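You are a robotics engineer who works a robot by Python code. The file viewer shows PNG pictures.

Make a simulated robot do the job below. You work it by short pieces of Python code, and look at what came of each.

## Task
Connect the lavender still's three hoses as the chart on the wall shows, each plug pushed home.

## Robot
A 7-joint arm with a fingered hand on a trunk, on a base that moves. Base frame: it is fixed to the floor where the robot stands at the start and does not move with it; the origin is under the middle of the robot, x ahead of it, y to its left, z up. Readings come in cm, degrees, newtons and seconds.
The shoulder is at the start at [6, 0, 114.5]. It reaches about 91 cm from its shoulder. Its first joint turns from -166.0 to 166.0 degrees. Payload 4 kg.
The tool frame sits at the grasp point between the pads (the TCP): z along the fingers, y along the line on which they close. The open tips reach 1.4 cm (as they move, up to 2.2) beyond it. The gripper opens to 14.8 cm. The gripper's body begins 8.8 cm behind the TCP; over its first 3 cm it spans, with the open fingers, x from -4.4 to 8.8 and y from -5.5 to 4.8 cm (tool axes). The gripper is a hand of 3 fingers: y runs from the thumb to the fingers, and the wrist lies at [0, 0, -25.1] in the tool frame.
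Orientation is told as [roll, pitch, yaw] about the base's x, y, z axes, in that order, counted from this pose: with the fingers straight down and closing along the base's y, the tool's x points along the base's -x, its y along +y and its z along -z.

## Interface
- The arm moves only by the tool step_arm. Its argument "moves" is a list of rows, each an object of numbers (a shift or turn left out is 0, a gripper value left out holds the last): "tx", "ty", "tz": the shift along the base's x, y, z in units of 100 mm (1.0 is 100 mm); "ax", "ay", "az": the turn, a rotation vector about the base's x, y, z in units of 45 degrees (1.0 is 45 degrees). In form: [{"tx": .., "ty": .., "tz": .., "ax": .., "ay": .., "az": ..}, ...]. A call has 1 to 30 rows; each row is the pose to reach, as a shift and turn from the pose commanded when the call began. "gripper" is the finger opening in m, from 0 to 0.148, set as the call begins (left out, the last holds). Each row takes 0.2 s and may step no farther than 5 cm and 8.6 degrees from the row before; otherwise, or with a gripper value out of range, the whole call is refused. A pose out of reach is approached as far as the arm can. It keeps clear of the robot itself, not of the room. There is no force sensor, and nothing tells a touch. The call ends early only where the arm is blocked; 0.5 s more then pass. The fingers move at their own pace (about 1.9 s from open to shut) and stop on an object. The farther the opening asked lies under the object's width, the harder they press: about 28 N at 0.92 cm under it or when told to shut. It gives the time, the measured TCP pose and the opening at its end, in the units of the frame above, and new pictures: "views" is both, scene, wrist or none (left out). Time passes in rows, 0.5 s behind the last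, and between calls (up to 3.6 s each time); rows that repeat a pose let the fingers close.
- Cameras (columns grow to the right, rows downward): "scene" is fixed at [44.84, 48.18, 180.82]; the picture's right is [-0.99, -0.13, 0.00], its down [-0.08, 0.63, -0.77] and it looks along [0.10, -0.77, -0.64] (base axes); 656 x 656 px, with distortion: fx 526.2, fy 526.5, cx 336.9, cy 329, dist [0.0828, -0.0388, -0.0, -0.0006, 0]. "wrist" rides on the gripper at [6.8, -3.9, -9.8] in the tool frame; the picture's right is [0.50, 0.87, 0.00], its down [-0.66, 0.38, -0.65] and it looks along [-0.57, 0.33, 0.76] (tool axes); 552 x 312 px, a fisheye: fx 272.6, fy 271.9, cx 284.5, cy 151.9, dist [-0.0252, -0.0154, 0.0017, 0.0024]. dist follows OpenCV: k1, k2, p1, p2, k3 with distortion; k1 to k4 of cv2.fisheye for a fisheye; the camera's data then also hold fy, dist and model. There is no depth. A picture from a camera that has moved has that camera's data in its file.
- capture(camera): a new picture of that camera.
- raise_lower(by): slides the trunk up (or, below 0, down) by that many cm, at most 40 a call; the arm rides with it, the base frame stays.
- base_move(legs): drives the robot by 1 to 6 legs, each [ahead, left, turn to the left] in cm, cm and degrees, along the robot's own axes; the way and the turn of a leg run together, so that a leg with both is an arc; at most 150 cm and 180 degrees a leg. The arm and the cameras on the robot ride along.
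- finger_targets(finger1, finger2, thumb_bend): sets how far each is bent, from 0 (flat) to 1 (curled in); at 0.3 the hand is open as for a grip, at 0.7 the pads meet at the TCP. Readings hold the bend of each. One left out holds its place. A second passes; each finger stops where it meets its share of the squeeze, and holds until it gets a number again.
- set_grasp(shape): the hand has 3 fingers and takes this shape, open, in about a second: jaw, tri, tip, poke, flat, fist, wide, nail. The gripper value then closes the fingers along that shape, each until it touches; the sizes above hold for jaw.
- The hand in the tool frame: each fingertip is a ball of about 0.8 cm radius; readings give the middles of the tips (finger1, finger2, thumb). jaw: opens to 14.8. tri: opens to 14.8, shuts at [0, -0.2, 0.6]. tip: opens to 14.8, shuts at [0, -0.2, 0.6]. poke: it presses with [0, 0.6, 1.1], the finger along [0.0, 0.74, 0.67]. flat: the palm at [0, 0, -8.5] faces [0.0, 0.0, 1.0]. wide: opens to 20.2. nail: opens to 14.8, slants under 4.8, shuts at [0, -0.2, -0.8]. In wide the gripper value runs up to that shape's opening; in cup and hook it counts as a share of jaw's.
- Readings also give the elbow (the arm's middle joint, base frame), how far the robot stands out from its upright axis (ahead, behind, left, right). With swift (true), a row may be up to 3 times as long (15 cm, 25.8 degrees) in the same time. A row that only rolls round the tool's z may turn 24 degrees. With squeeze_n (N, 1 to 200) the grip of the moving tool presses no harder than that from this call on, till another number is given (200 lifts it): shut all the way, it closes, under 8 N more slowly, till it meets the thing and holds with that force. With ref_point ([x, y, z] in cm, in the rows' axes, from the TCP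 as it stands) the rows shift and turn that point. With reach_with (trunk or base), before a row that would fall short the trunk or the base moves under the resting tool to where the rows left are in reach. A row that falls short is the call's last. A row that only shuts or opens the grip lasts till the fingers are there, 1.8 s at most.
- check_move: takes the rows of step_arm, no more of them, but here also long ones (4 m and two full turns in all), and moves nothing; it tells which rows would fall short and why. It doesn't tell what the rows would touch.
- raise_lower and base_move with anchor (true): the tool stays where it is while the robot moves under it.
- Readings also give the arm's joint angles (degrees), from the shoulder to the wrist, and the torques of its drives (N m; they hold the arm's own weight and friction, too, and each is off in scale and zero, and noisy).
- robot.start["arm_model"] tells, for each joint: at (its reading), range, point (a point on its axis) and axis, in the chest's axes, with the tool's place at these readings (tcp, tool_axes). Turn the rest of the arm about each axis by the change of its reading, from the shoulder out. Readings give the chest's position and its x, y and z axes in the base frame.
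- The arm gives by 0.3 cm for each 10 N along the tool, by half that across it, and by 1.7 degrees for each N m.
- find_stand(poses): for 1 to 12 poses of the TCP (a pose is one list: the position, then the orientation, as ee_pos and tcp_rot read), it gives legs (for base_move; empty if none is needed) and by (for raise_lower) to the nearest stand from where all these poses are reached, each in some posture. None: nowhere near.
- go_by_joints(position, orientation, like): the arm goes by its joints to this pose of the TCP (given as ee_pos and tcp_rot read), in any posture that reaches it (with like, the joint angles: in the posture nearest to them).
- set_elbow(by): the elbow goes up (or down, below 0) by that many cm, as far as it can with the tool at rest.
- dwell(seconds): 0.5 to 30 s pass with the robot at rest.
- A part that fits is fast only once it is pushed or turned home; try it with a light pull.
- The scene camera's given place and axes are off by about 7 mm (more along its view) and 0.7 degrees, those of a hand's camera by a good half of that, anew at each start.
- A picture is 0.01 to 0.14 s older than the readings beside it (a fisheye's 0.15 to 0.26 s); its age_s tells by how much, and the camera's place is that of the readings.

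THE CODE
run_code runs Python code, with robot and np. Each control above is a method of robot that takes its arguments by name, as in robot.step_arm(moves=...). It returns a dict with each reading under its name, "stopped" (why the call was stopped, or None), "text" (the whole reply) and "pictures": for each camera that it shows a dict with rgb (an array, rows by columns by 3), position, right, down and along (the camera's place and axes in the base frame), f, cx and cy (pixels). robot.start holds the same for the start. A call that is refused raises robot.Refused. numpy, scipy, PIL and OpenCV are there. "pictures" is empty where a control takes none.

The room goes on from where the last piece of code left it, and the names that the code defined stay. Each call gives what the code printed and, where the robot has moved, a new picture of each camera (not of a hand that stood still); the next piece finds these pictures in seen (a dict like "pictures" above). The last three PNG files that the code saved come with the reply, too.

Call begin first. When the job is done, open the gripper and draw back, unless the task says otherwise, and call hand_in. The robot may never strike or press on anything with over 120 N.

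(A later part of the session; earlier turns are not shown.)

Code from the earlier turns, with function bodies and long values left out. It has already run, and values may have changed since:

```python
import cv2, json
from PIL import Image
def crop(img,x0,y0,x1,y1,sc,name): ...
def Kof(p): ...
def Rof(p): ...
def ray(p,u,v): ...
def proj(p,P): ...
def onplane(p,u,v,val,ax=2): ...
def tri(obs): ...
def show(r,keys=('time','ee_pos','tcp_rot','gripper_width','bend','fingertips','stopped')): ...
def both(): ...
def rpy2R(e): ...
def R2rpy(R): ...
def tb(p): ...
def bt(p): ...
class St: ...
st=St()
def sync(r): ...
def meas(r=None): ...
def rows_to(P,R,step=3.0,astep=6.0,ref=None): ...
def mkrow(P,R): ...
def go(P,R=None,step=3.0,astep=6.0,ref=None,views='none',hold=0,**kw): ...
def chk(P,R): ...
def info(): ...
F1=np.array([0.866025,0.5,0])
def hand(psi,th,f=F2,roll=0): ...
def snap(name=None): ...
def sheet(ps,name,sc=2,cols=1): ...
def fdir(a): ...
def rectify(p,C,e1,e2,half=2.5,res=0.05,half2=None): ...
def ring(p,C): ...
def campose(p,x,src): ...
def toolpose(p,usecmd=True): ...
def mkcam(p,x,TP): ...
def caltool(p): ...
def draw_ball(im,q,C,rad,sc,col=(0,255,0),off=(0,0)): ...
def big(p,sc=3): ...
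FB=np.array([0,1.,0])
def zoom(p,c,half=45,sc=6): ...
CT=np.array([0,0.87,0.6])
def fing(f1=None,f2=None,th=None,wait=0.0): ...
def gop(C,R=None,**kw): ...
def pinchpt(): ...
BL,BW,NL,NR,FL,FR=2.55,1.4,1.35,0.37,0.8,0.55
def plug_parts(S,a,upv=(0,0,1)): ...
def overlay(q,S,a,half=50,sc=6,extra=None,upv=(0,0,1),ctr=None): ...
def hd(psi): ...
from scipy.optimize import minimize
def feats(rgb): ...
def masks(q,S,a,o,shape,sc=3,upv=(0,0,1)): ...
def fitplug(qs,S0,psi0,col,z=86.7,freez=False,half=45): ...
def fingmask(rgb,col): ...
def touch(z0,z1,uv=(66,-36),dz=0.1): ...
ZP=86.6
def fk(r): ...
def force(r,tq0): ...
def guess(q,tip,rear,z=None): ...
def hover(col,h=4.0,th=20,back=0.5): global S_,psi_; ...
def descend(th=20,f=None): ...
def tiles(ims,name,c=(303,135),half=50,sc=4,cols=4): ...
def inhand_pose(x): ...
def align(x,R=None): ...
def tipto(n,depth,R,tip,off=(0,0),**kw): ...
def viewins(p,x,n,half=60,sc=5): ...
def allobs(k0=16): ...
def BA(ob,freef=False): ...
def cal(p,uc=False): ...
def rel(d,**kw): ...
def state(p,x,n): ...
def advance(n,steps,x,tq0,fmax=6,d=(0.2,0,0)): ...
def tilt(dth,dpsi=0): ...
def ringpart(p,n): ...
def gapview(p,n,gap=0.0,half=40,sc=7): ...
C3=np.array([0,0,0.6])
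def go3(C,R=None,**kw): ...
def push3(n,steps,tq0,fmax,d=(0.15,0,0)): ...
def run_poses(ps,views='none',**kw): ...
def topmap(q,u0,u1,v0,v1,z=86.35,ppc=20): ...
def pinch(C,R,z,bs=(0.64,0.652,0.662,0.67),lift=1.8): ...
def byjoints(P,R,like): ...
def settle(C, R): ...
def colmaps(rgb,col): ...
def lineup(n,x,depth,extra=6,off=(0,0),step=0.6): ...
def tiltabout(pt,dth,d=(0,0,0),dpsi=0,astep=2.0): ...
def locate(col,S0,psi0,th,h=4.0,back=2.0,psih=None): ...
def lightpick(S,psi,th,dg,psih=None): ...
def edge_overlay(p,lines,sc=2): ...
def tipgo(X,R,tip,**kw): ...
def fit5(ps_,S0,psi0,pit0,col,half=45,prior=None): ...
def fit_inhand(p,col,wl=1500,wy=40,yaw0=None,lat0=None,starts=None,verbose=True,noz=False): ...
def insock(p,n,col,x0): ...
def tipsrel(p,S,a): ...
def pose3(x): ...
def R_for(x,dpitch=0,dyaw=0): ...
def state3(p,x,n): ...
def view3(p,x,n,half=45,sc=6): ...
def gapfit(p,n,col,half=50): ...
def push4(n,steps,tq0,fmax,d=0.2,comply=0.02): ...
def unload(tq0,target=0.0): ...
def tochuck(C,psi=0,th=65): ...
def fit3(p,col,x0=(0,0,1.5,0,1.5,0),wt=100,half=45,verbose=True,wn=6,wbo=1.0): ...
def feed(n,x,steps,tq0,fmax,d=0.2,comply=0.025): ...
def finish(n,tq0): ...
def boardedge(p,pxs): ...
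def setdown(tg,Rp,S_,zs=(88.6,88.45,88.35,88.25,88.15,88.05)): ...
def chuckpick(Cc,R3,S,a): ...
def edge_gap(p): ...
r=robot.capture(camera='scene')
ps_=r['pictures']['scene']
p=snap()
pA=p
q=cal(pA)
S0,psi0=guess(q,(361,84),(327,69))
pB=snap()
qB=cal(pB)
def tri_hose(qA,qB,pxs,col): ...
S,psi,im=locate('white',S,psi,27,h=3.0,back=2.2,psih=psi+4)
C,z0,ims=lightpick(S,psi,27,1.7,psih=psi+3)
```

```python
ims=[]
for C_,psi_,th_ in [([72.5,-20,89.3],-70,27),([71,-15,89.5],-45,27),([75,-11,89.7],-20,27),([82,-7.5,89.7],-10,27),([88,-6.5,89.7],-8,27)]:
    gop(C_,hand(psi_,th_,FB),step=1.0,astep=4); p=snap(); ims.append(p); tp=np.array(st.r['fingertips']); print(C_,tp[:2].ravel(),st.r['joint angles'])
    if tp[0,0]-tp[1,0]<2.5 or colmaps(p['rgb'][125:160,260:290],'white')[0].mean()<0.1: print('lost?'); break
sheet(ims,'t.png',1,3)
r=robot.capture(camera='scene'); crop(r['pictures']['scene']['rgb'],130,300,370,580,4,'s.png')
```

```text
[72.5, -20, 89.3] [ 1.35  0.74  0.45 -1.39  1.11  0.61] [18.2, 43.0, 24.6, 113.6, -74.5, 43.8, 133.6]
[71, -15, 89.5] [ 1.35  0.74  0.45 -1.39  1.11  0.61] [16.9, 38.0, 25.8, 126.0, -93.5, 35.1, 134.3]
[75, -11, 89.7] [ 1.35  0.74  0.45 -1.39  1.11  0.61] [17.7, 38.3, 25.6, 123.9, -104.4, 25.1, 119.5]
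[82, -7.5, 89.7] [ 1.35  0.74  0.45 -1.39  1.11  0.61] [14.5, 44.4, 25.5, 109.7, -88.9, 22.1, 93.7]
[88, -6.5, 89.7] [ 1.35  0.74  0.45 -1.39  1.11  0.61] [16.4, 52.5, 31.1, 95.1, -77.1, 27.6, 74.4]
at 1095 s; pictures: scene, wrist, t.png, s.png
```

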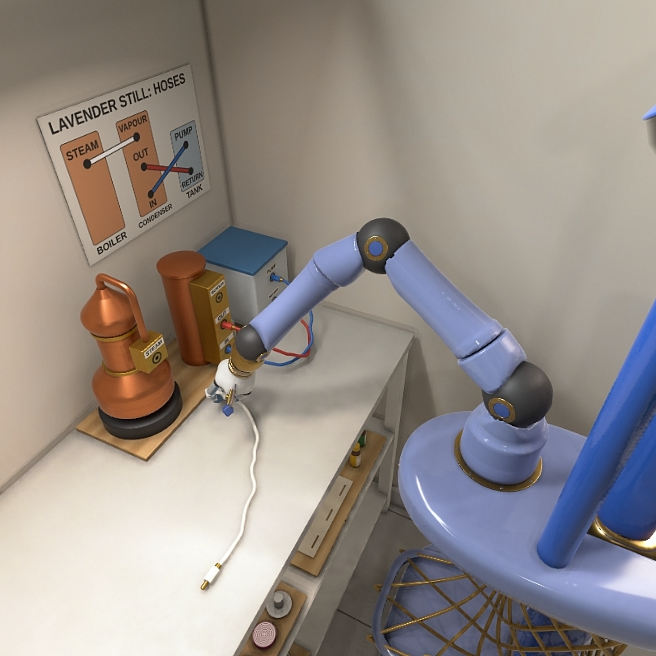

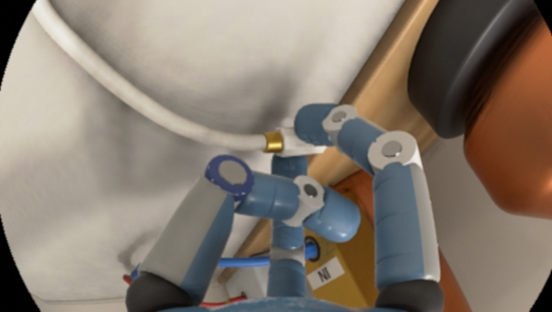

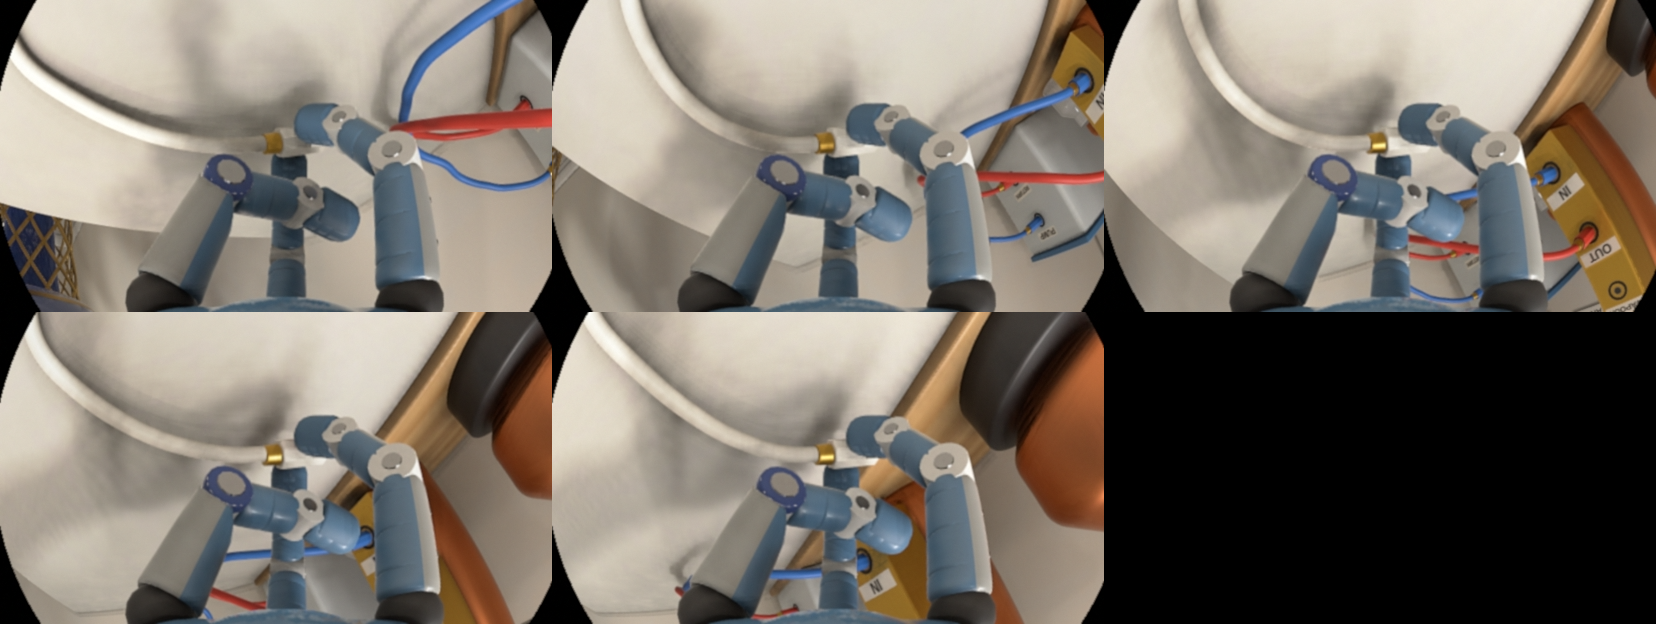

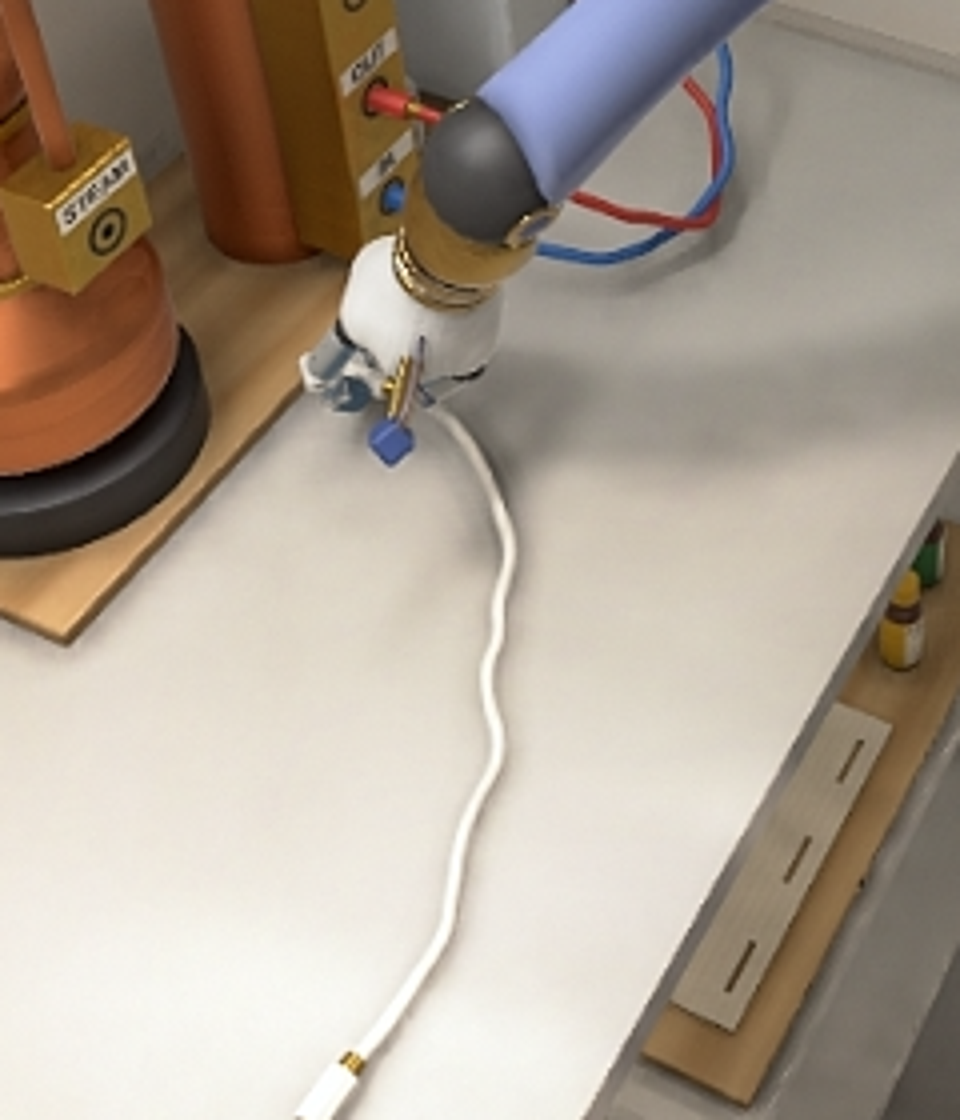

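```python
go(st.P,hold=1); p=snap()
x,im=fit_inhand(p,'white',starts=[[0,1.3,-0.3,0.8,2.7,0],[0,1.6,-0.3,0.8,3.0,0]]); S_,a_,_=inhand_pose(x)
Image.fromarray(np.hstack([im,zoom(p,np.array([305,138]),45,6)[0]])).save('f.png')
q=cal(p)
print([tb(onplane(q,*px,z)).round(1) for px,z in (((200,136),88.6),((140,105),87.3),((80,55),86.5),((40,5),86.35))])
```

```text
inhand [-0.03  1.26 -0.29  9.45 28.09  3.51] yaw0 8.4 tip [0.39 3.01 2.06] axis-mid [-0.01 -0.17  0.33] behind shoulder 1.24 cost 45.6 45.0
[array([83.1, -6.6, 88.6]), array([80.3, -5.8, 87.3]), array([77.4, -3.6, 86.5]), array([75.4, -1.2, 86.4])]
at 1095 s; pictures: scene, wrist, f.png
```

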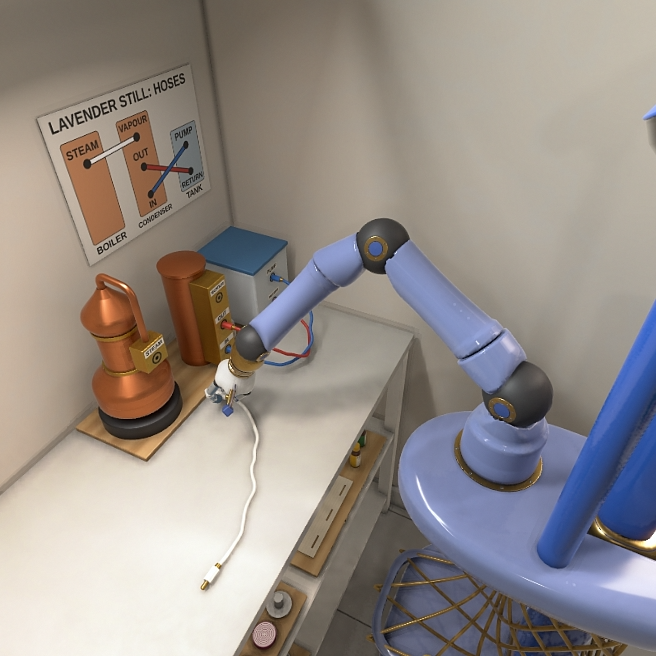

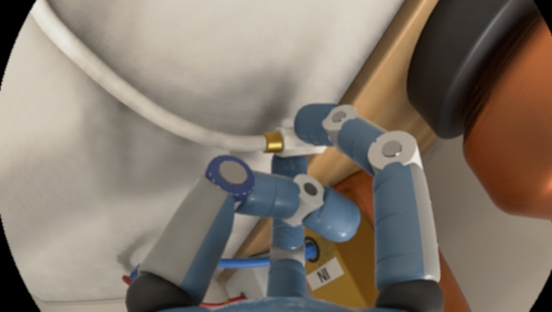

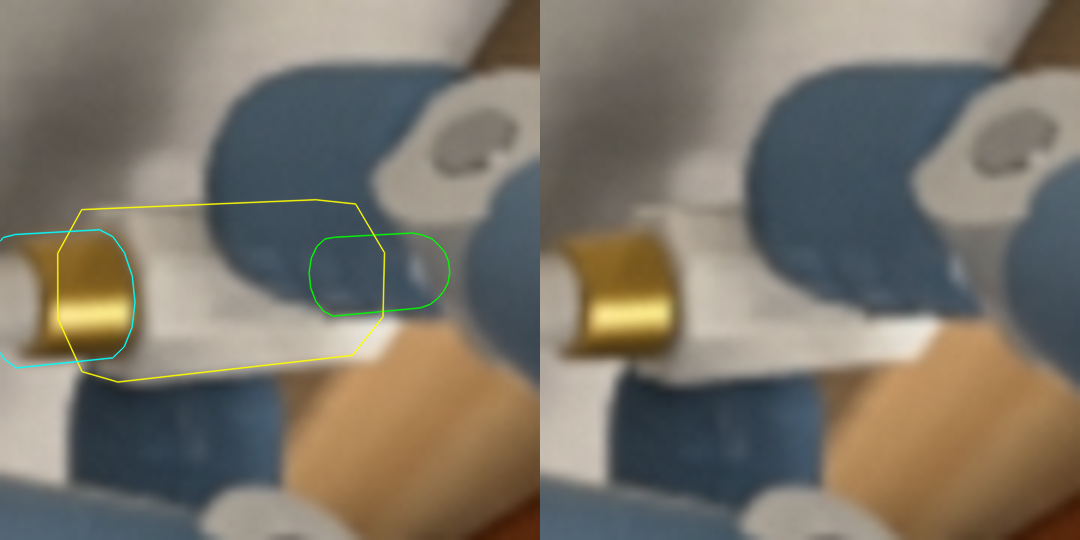

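```python
x[4]=2.55; x[3]=0.85; x[1]=1.3; S_,a_,_=inhand_pose(x)
Rp=hand(-6-x[3]*10,x[4]*10+1,FB); print(np.degrees(tb(Rp@a_)))
ims=setdown(np.array([93.4,-6.5,0]),Rp,S_)
ims=ims[-2:]
for b in (0.652,0.635,0.6):
    fing(b,b); ims.append(snap())
tiles(ims,'t.png',c=(303,140),half=50,sc=4,cols=5)
pa=snap()
rel([-0.8,0,2.5],step=0.7,hold=2); pb=snap()
gop([87,-7,93.5],hand(-25,25,FB),step=1.5,hold=2); pc=snap(); info()
Image.fromarray(big(pc,2)).save('w.png')
```

```text
[56.97 -5.99  0.99]
88.6 [ 0.5  0.  -0.7] [93.47 -6.52 88.53] [92.19 -6.37 88.87]
88.45 [ 0.3  0.1 -0.2] [93.46 -6.47 88.33] [92.18 -6.32 88.67]
88.35 [ 0.1  0.1 -0.1] [93.47 -6.49 88.24] [92.19 -6.35 88.58]
88.25 [-0.3  0.1  0.3] [93.55 -6.5  88.09] [92.27 -6.35 88.43]
88.15 [ 0.3  0.  -0.1] [93.54 -6.5  88.1 ] [92.26 -6.36 88.44]
88.05 [-0.2  0.1  0.9] [93.54 -6.46 87.95] [92.23 -6.38 88.26]
fing [0.65, 0.65, 1.0] [[1.55, 0.94, 0.63], [-1.53, 0.93, 0.61], [-0.05, 2.89, -3.92]] None
fing [0.63, 0.63, 1.0] [[1.77, 1.19, 0.57], [-1.79, 1.04, 0.59], [-0.05, 2.89, -3.92]] None
fing [0.6, 0.6, 1.0] [[2.33, 1.32, 0.7], [-2.31, 1.27, 0.62], [-0.05, 2.89, -3.92]] None
t 1107.1 tcp(uvz) [86.06 -6.58 93.56] err [ 0.01 -0.02 -0.12] aerr [-0.21 -0.45 -0.25] 
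 q [13.3, 48.5, 31.7, 92.8, -67.0, 39.0, 82.8] elbow [ 53.16 -14.15 135.54] 
 tips [[2.33, 1.32, 0.7], [-2.31, 1.27, 0.62], [-0.05, 2.89, -3.92]] [0.6, 0.6, 1.0] tq [0.9, -16.19, 3.13, -5.23, -0.34, -0.16, -0.11]
at 1107 s; pictures: scene, wrist, t.png, w.png
```

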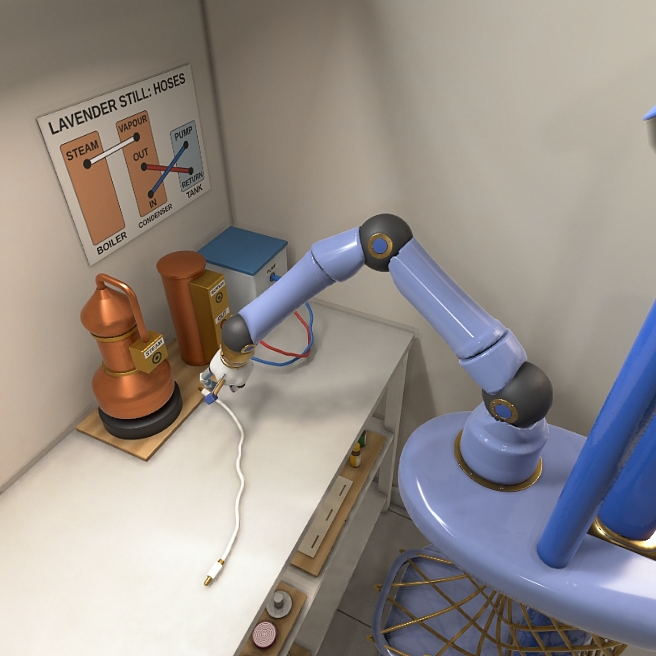

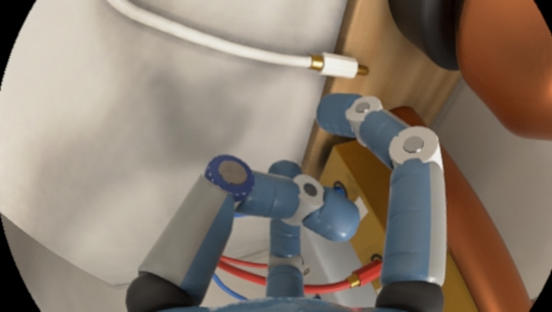

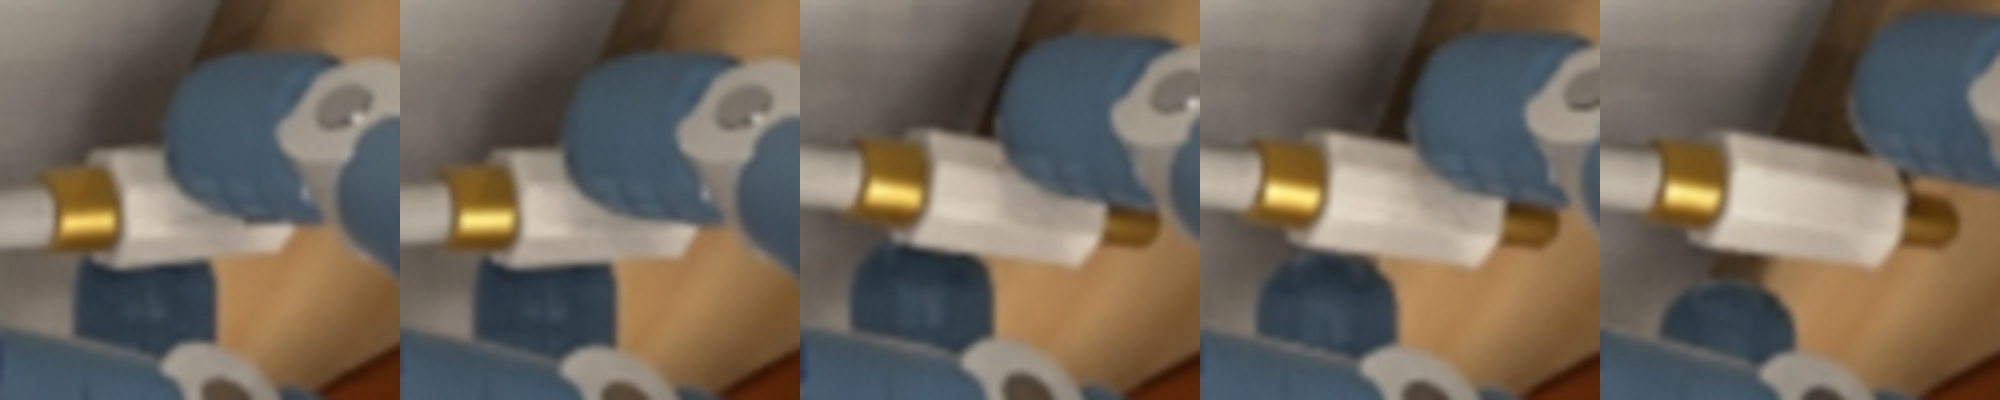

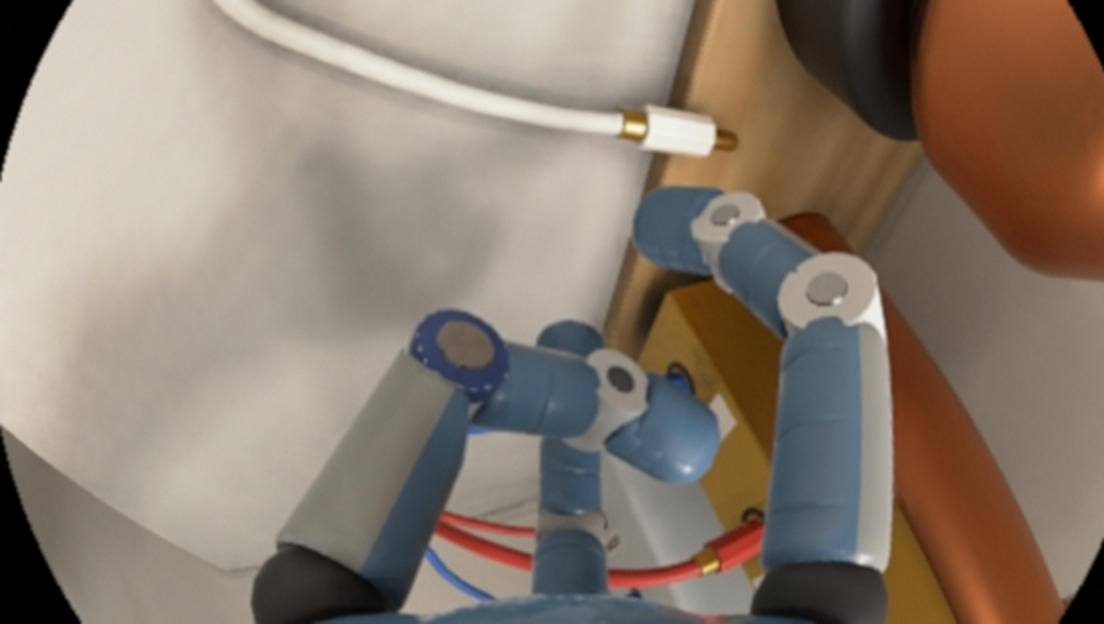

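```python
def wmaps(im):
    f=im.astype(np.float32)+5; s=f.sum(2); gb=(f[...,1]-f[...,2])/s; rb=(f[...,0]-f[...,2])/s
    sg=lambda x:1/(1+np.exp(-np.clip(x,-30,30)))
    br=np.maximum(sg((gb-0.155)/0.015),sg((gb-0.07)/0.01)*sg((f[...,1]-195)/8))
    wh=sg((0.13-rb)/0.02)*sg((rb+0.0)/0.01)
    return br,wh
def fit5w(ps_,S0,psi0,pit0,half=45):
    dat=[]
    def ax(x): return np.array([np.cos(np.radians(x[3]*10))*np.cos(np.radians(x[4]*10)),np.sin(np.radians(x[3]*10))*np.cos(np.radians(x[4]*10)),np.sin(np.radians(x[4]*10))])
    x0=np.r_[S0,psi0/10,pit0/10]
    for p in ps_:
        q=cal(p); c=np.round(proj(q,bt(np.array(S0)-1.0*ax(x0)))).astype(int); o=c-half
        im=cv2.copyMakeBorder(q['rgb'],200,200,200,200,cv2.BORDER_REPLICATE)[o[1]+200:o[1]+200+2*half,o[0]+200:o[0]+200+2*half]
        br,wh=wmaps(im); w=1-cv2.dilate(fingmask(im,'white').astype(np.uint8),np.ones((3,3),np.uint8)).astype(np.float32)
        vs_=np.linspace(S0[1]-4,S0[1]+4,9); poly=np.vstack([[[93.0,v,86.6] for v in vs_],[[98,v,87.5] for v in vs_[::-1]]])
        wood=np.zeros(br.shape,np.uint8); cv2.fillPoly(wood,[np.round(proj(q,np.array([bt(X) for X in poly]))-o).astype(np.int32)],1)
        f=proj(q,bt(np.array(S0)-(BL+0.5)*ax(x0)))-o; Y,X=np.mgrid[:2*half,:2*half]; d=c-o-f; d=d/np.linalg.norm(d)
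        wb=w.copy(); wb[((X-f[0])*d[0]+(Y-f[1])*d[1]<0)&(wh>0.5)]*=0.15
        dat.append((q,o,br,wh,w,wb,wood))
    def cost(x):
        e=0
        for q,o,br,wh,w,wb,wood in dat:
            m1,m2=masks(q,bt(x[:3]),bt(ax(x)),o,br.shape); r_=m2-wh
            e+=(wb*(m1-br)**2).sum()+0.6*(w*np.where((wood>0)|(r_>0),r_,0)**2).sum()
        return e
    x=x0
    for it in range(3):
        so=minimize(cost,x,method='Nelder-Mead',options=dict(initial_simplex=np.vstack([x,x+0.3/(it+1)*np.eye(5)]),xatol=0.005,fatol=0.05)); x=so.x
    print('fit5w',x[:3],x[3:]*10,'ferrule end',x[:3]-(BL+FL)*ax(x),round(so.fun))
    return x[:3],ax(x),np.hstack([overlay(d_[0],bt(x[:3]),bt(ax(x)),45,5) for d_ in dat])
S5,a5,im=fit5w([pa,pb,pc],[93.4,-6.6,88.2],-8,8); Image.fromarray(im).save('g.png')
gop([81,-6,101],hand(-10,30,FB),step=2)
tochuck([83,-5.5,98],-9,63)
if tb(st.r['elbow'])[1]<-35: st.r=robot.set_elbow(by=25); info()
Cc=S5-1.55*a5+[0,0,0.1]; print(Cc)
vs=[]
for d,psi,th in (([-2.0,1.5,3.5],-22,57),([-1.2,-1.5,3.2],0,60),([-0.4,0,1.9],-9,64)):
    go3(Cc+[-1.5,0,4],step=1.5)
    go3(Cc+d,hand(psi,th,F1),step=1.0,hold=2); vs.append(snap())
info()
S6,a6,im=fit5w([pb]+vs,S5,-8,8); Image.fromarray(im).save('f.png'); tipsrel(vs[-1],S6,a6)
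```

```text
fit5w [93.63 -6.56 88.26] [-5.21 15.15] ferrule end [90.41 -6.27 87.38] 387
fing [0.5, 0.5, 1.0] [[3.86, 2.25, 0.66], [-3.87, 2.19, 0.64], [-0.05, 2.89, -3.92]] None
fing [0.5, 0.5, 0.61] [[3.86, 2.25, 0.66], [-3.87, 2.19, 0.64], [-0.01, -1.34, -0.31]] None
t 1117.8 tcp(uvz) [82.42 -5.44 98.18] err [-0.05 -0.02 -0.09] aerr [ 0.02 -0.25 -0.36] 
 q [44.1, 74.2, 69.7, 127.7, -154.8, 78.9, 173.2] elbow [ 52.01 -30.13 123.28] 
 tips [[1.97, 1.17, 0.62], [-1.85, 0.97, 0.6], [0.03, -2.26, 0.6]] [0.62, 0.63, 0.63] tq [0.56, -12.55, 6.75, -1.25, -1.0, 0.32, -0.09]
[92.14 -6.43 87.95]
t 1125.3 tcp(uvz) [91.36 -6.51 89.97] err [ 0.15 -0.16 -0.14] aerr [ 0.27 -0.    0.  ] 
 q [40.8, 89.3, 68.1, 106.5, -165.1, 68.7, 164.2] elbow [ 53.87 -29.23 113.36] 
 tips [[1.97, 1.17, 0.62], [-1.71, 1.12, 0.63], [0.03, -2.26, 0.6]] [0.62, 0.63, 0.63] tq [0.57, -15.04, 8.23, -0.35, -0.85, 0.23, -0.11]
fit5w [93.75 -6.52 88.41] [-3.08 20.55] ferrule end [90.62 -6.35 87.24] 721
  tip [92.91 -6.77 91.82] along,left,up [ 0.42 -0.3   3.48] r 3.49
  tip [91.25 -8.31 88.92] along,left,up [-2.07 -1.93  1.32] r 2.33
  tip [91.74 -4.55 88.78] along,left,up [-1.85  1.86  1.09] r 2.16
at 1125 s; pictures: scene, wrist, g.png, f.png
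```

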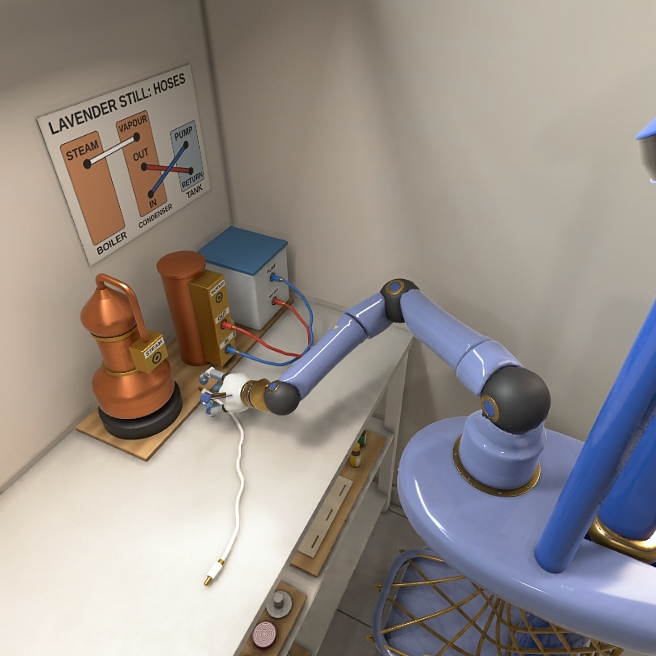

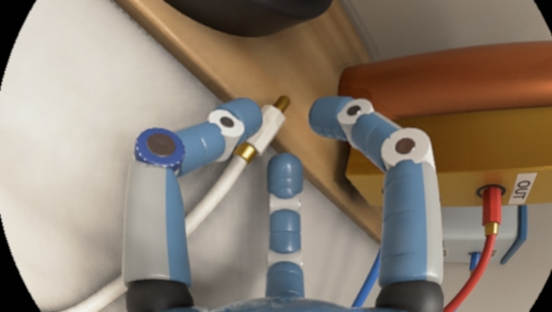

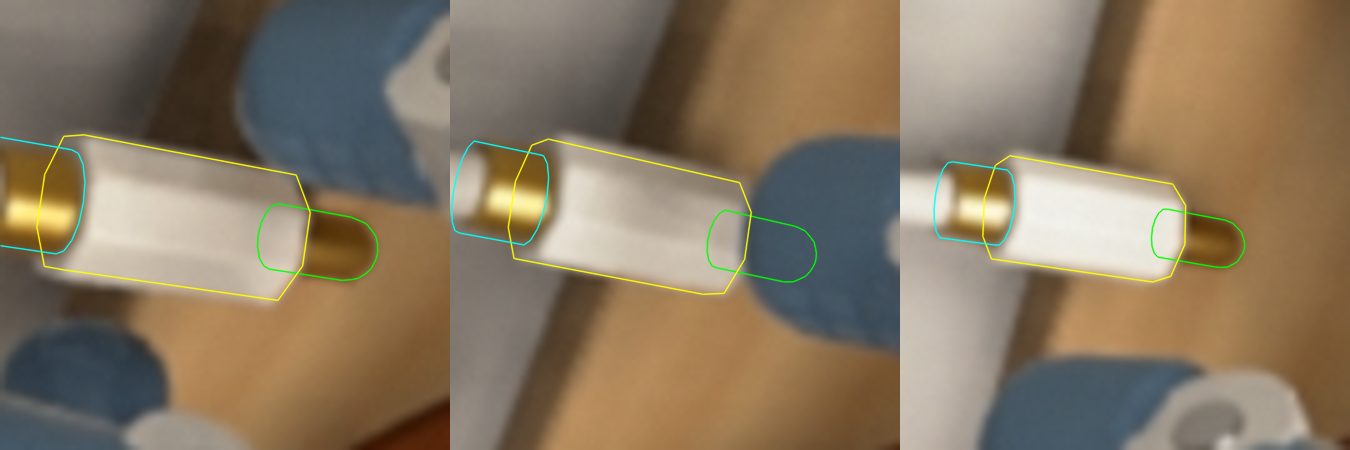

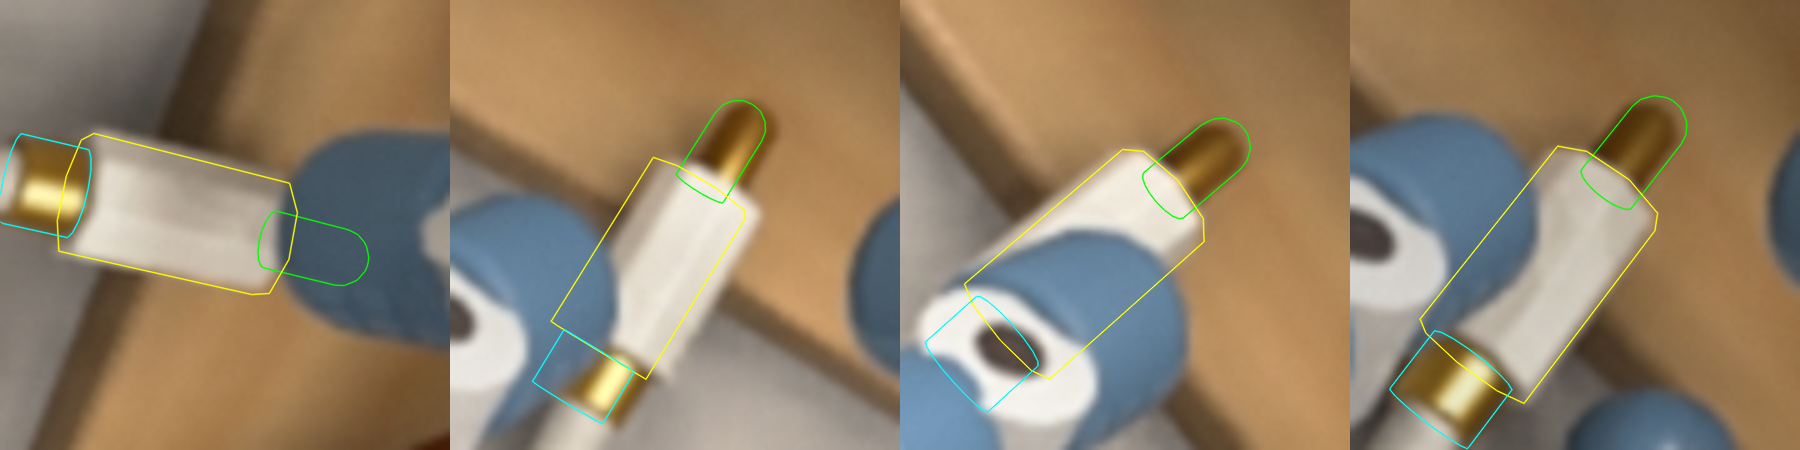

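```python
go3([88,-6,94],step=1.5); go3([76,-6,104],hand(-5,55,F1),step=3); info()
Rf=hand(-5,55,F1); Pf=bt([68,-8,112])-Rf@C3
go(Pf,Rf,step=3); info()
byjoints(Pf,Rf,[10,15,5,135,-10,-30,60]); info()
```

```text
t 1128.4 tcp(uvz) [ 75.48  -6.08 104.2 ] err [-0.03 -0.12 -0.14] aerr [-0.07 -0.21 -0.13] 
 q [57.7, 71.5, 90.4, 139.7, -134.1, 78.9, 159.1] elbow [ 46.39 -34.78 125.37] 
 tips [[1.97, 1.17, 0.62], [-1.71, 1.12, 0.63], [0.03, -2.26, 0.6]] [0.62, 0.63, 0.63] tq [1.12, -11.1, 6.76, -2.54, -0.84, -0.01, -0.12]
!! stopped None err 4.031782978240094 0.22961149672589093
time: 1129.4
ee_pos: [64.83, -28.31, 109.61]
tcp_rot: [35.7, 45.0, -157.5]
gripper_width: 2.76
shape: tri
bend: [0.62, 0.63, 0.63]
fingertips: [[1.97, 1.17, 0.62], [-1.71, 1.12, 0.63], [0.03, -2.26, 0.6]]
joint angles: [66.9, 66.9, 105.3, 146.7, -120.7, 80.2, 156.5]
joint torques: [0.53, -9.68, 5.79, -3.71, -0.84, 0.11, -0.03]
elbow: [28.36, -47.16, 128.73]
out of reach, approached as far as the arm can: row 3 (row 3: joint 4 at its end (1 is at the shoulder); short by 1.1 cm and 0.0 degrees)
joints allow a turn about the tool's z of: [40.0, -360.0]
trunk travel left (down, up): [-58.2, 0.8]
robot x, y, heading: [15.9, -15.74, -17.8]
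stands out: [53.1, 32.6, 30.9, 34.1]
chest position: [16.16, -15.46, 114.75]
chest axes: [[0.9534, -0.3018, -0.0002], [0.3018, 0.9534, 0.0], [0.0002, -0.0001, 1.0]]
Traceback (most recent call last):
  File "code154", line 3, in <module>
    go(Pf,Rf,step=3); info()
    ~~^^^^^^^^^^^^^^
  File "code7", line 41, in go
    return run_poses(ps,views,**kw)
  File "code49", line 13, in run_poses
    raise RuntimeError('move fell short')
RuntimeError: move fell short
at 1129 s; pictures: scene, wrist
```

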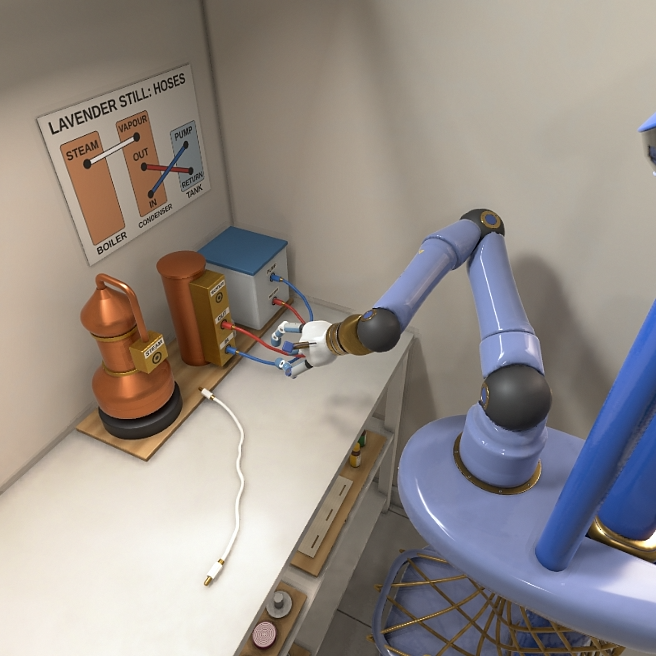

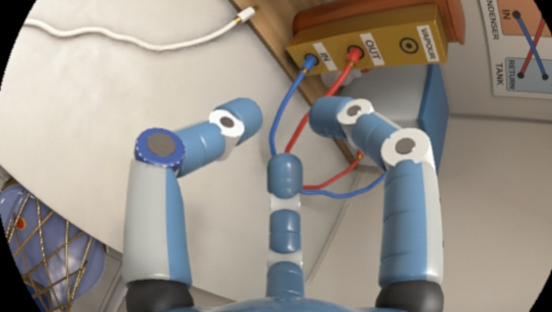

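```python
sync(st.r)
go3([73,-10,109],hand(-3,42,F1),step=2.5,astep=5); info()
st.r=robot.set_elbow(by=25); info()
```

```text
t 1130.4 tcp(uvz) [ 72.54 -10.04 109.43] err [-0.05 -0.06 -0.02] aerr [0.08 0.08 0.09] 
 q [70.2, 68.3, 107.6, 133.8, -103.1, 74.0, 136.4] elbow [ 39.97 -37.49 128.28] 
 tips [[1.97, 1.17, 0.62], [-1.71, 1.12, 0.63], [0.03, -2.26, 0.6]] [0.62, 0.63, 0.63] tq [1.01, -10.13, 6.55, -3.4, -0.78, -0.18, -0.06]
t 1132.2 tcp(uvz) [ 72.56 -10.08 109.42] err [-0.04 -0.1  -0.03] aerr [ 0.07 -0.05 -0.07] 
 q [81.9, 13.1, 88.8, 133.9, -82.0, 16.6, 140.3] elbow [ 31.08 -16.96 147.66] 
 tips [[1.97, 1.17, 0.62], [-1.71, 1.12, 0.63], [0.03, -2.26, 0.6]] [0.62, 0.63, 0.63] tq [0.62, -2.49, 2.23, -6.32, -0.24, -0.14, -0.14]
at 1132 s; pictures: scene, wrist
```

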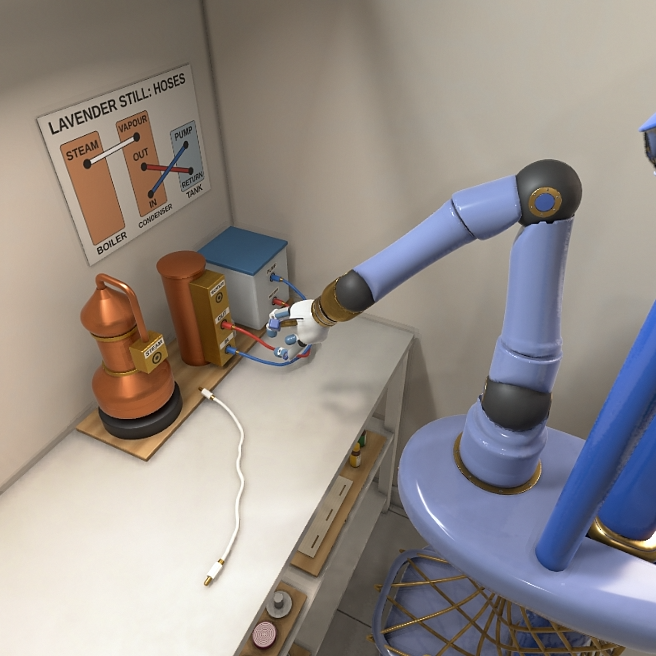

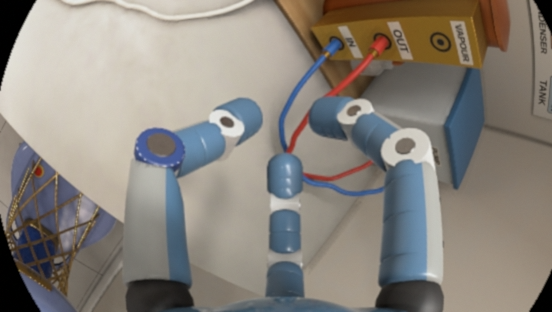

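```python
Rf=hand(-3,50,F1); Pf=bt([74,-10,109])-Rf@C3
byjoints(Pf,Rf,[10,12,10,138,10,-15,50]); info()
go3([82,-6,99],hand(-6,62,F1),step=2.5); info()
go3(Cc+[-1.5,0,4],hand(-6,64,F1),step=1.5,hold=2); v1=snap()
go3(Cc+[-1.2,-1.5,3.2],hand(3,62,F1),step=1.0,hold=2); v2=snap()
go3(Cc+[-2.0,1.8,3.2],hand(-18,58,F1),step=1.0,hold=2); v3=snap()
go3(Cc+[-0.4,0,1.9],hand(-6,66,F1),step=1.0,hold=2); v4=snap(); info()
S6,a6,im=fit5w([v1,v2,v3,v4],S6,-4,18); Image.fromarray(im).save('f.png'); tipsrel(v4,S6,a6)
```

```text
byjoints None 0.19646067247499585 [12.4, 2.1, 13.9, 138.4, 20.8, -10.8, 42.1]
t 1134.7 tcp(uvz) [ 73.38  -9.9  109.3 ] err [-0.16  0.08 -0.09] aerr [-0.05  0.17 -0.12] 
 q [12.4, 2.1, 13.9, 138.4, 20.8, -10.8, 42.1] elbow [ 31.14 -10.07 148.04] 
 tips [[1.97, 1.17, 0.62], [-1.71, 1.12, 0.63], [0.03, -2.26, 0.6]] [0.62, 0.63, 0.63] tq [0.59, -7.0, 0.19, -5.8, -0.08, -0.9, -0.09]
t 1136.4 tcp(uvz) [81.51 -5.96 99.25] err [ 0.03 -0.01 -0.03] aerr [-0.13 -0.02 -0.06] 
 q [3.6, 33.9, 15.5, 130.9, 23.7, -49.6, 43.7] elbow [ 47.56 -10.15 140.64] 
 tips [[1.97, 1.17, 0.62], [-1.71, 1.12, 0.63], [0.03, -2.26, 0.6]] [0.62, 0.63, 0.63] tq [1.49, -12.69, 1.35, -3.82, -0.31, -1.0, -0.03]
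t 1141.7 tcp(uvz) [91.06 -6.35 90.21] err [-0.14  0.02  0.11] aerr [-0.11 -0.14  0.09] 
 q [0.7, 57.0, 9.9, 107.3, 16.7, -52.4, 46.3] elbow [ 56.27  -9.4  129.78] 
 tips [[1.97, 1.17, 0.62], [-1.71, 1.12, 0.63], [0.03, -2.26, 0.6]] [0.62, 0.63, 0.63] tq [1.62, -16.03, 1.23, -4.15, -0.3, -0.89, -0.05]
fit5w [93.63 -6.37 88.54] [-5.64 19.63] ferrule end [90.49 -6.06 87.41] 731
  tip [92.71 -6.54 92.08] along,left,up [ 0.34 -0.26  3.64] r 3.65
  tip [91.24 -8.2  89.14] along,left,up [-1.87 -2.06  1.31] r 2.44
  tip [91.53 -4.41 88.99] along,left,up [-2.    1.74  1.19] r 2.11
at 1142 s; pictures: scene, wrist, f.png
```

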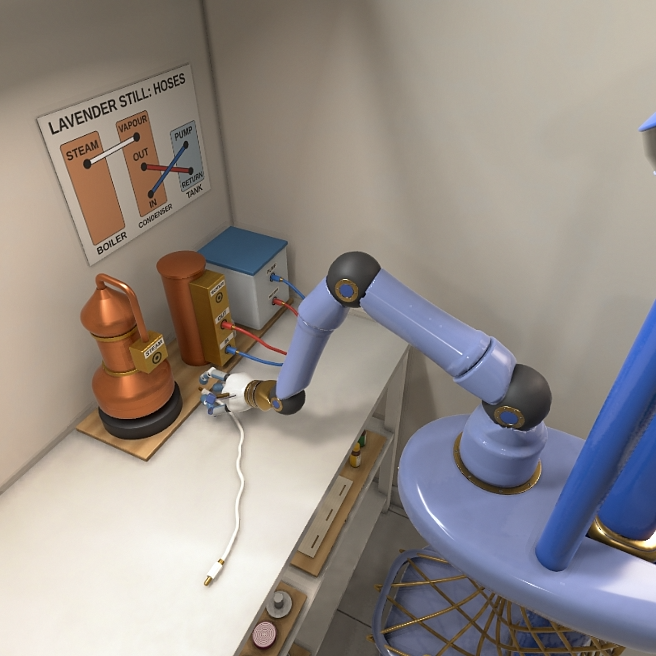

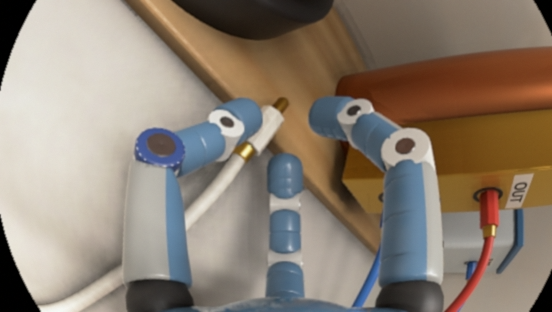

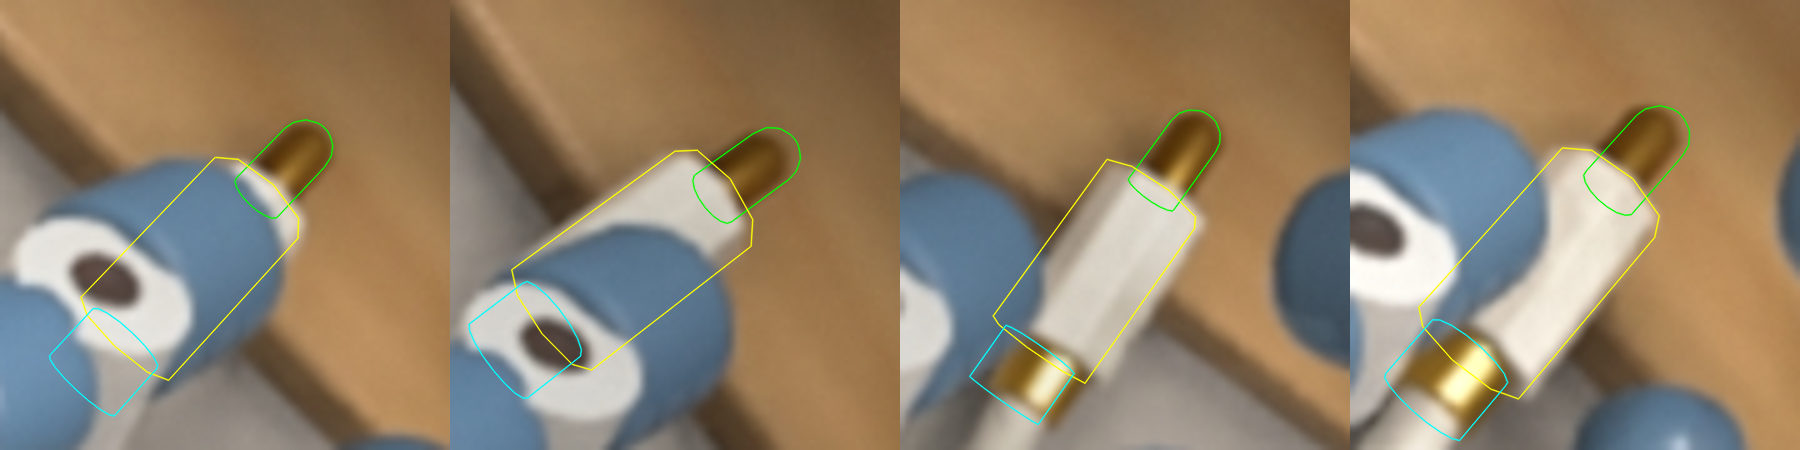

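```python
chuckpick(np.array([92.05,-6.28,88.1]),hand(-5,67,F1),S6,a6)
```

```text
0.7 [ 0.4 -0.  -0.4] [ 0.   -0.11  0.08]
0.3 [ 0.4 -0.1 -0.3] [ 0.1   0.01 -0.01]
0.0 [ 1.9  0.1 -0.9] [-0.02  0.01  0.01]
  tip [93.   -6.44 90.3 ] along,left,up [ 0.01 -0.14  1.87] r 1.87
  tip [91.6  -8.13 87.34] along,left,up [-2.14 -1.95 -0.51] r 2.01
  tip [91.84 -4.33 87.18] along,left,up [-2.33  1.85 -0.61] r 1.95
0.022 [[1.68, 1.01, 0.56], [-1.75, 0.91, 0.55], [0.04, -1.88, 0.67]] 2.11 [0.64, 0.63, 0.64] [ 1.  -0.1 -0.3]
0.018 [[1.47, 0.87, 0.64], [-1.43, 0.85, 0.59], [0.02, -1.76, 0.61]] 1.74 [0.65, 0.65, 0.65] [ 1.1  0.1 -0.3]
0.014 [[1.26, 0.74, 0.54], [-1.31, 0.86, 0.47], [0.04, -1.47, 0.48]] 1.58 [0.67, 0.67, 0.66] [ 1.1 -0.  -0. ]
0.01 [[1.11, 0.62, 0.42], [-1.29, 0.65, 0.5], [0.01, -1.41, 0.43]] 1.59 [0.68, 0.67, 0.66] [ 1.8 -0.1  0.9]
at 1150 s; pictures: scene, wrist, t.png
```

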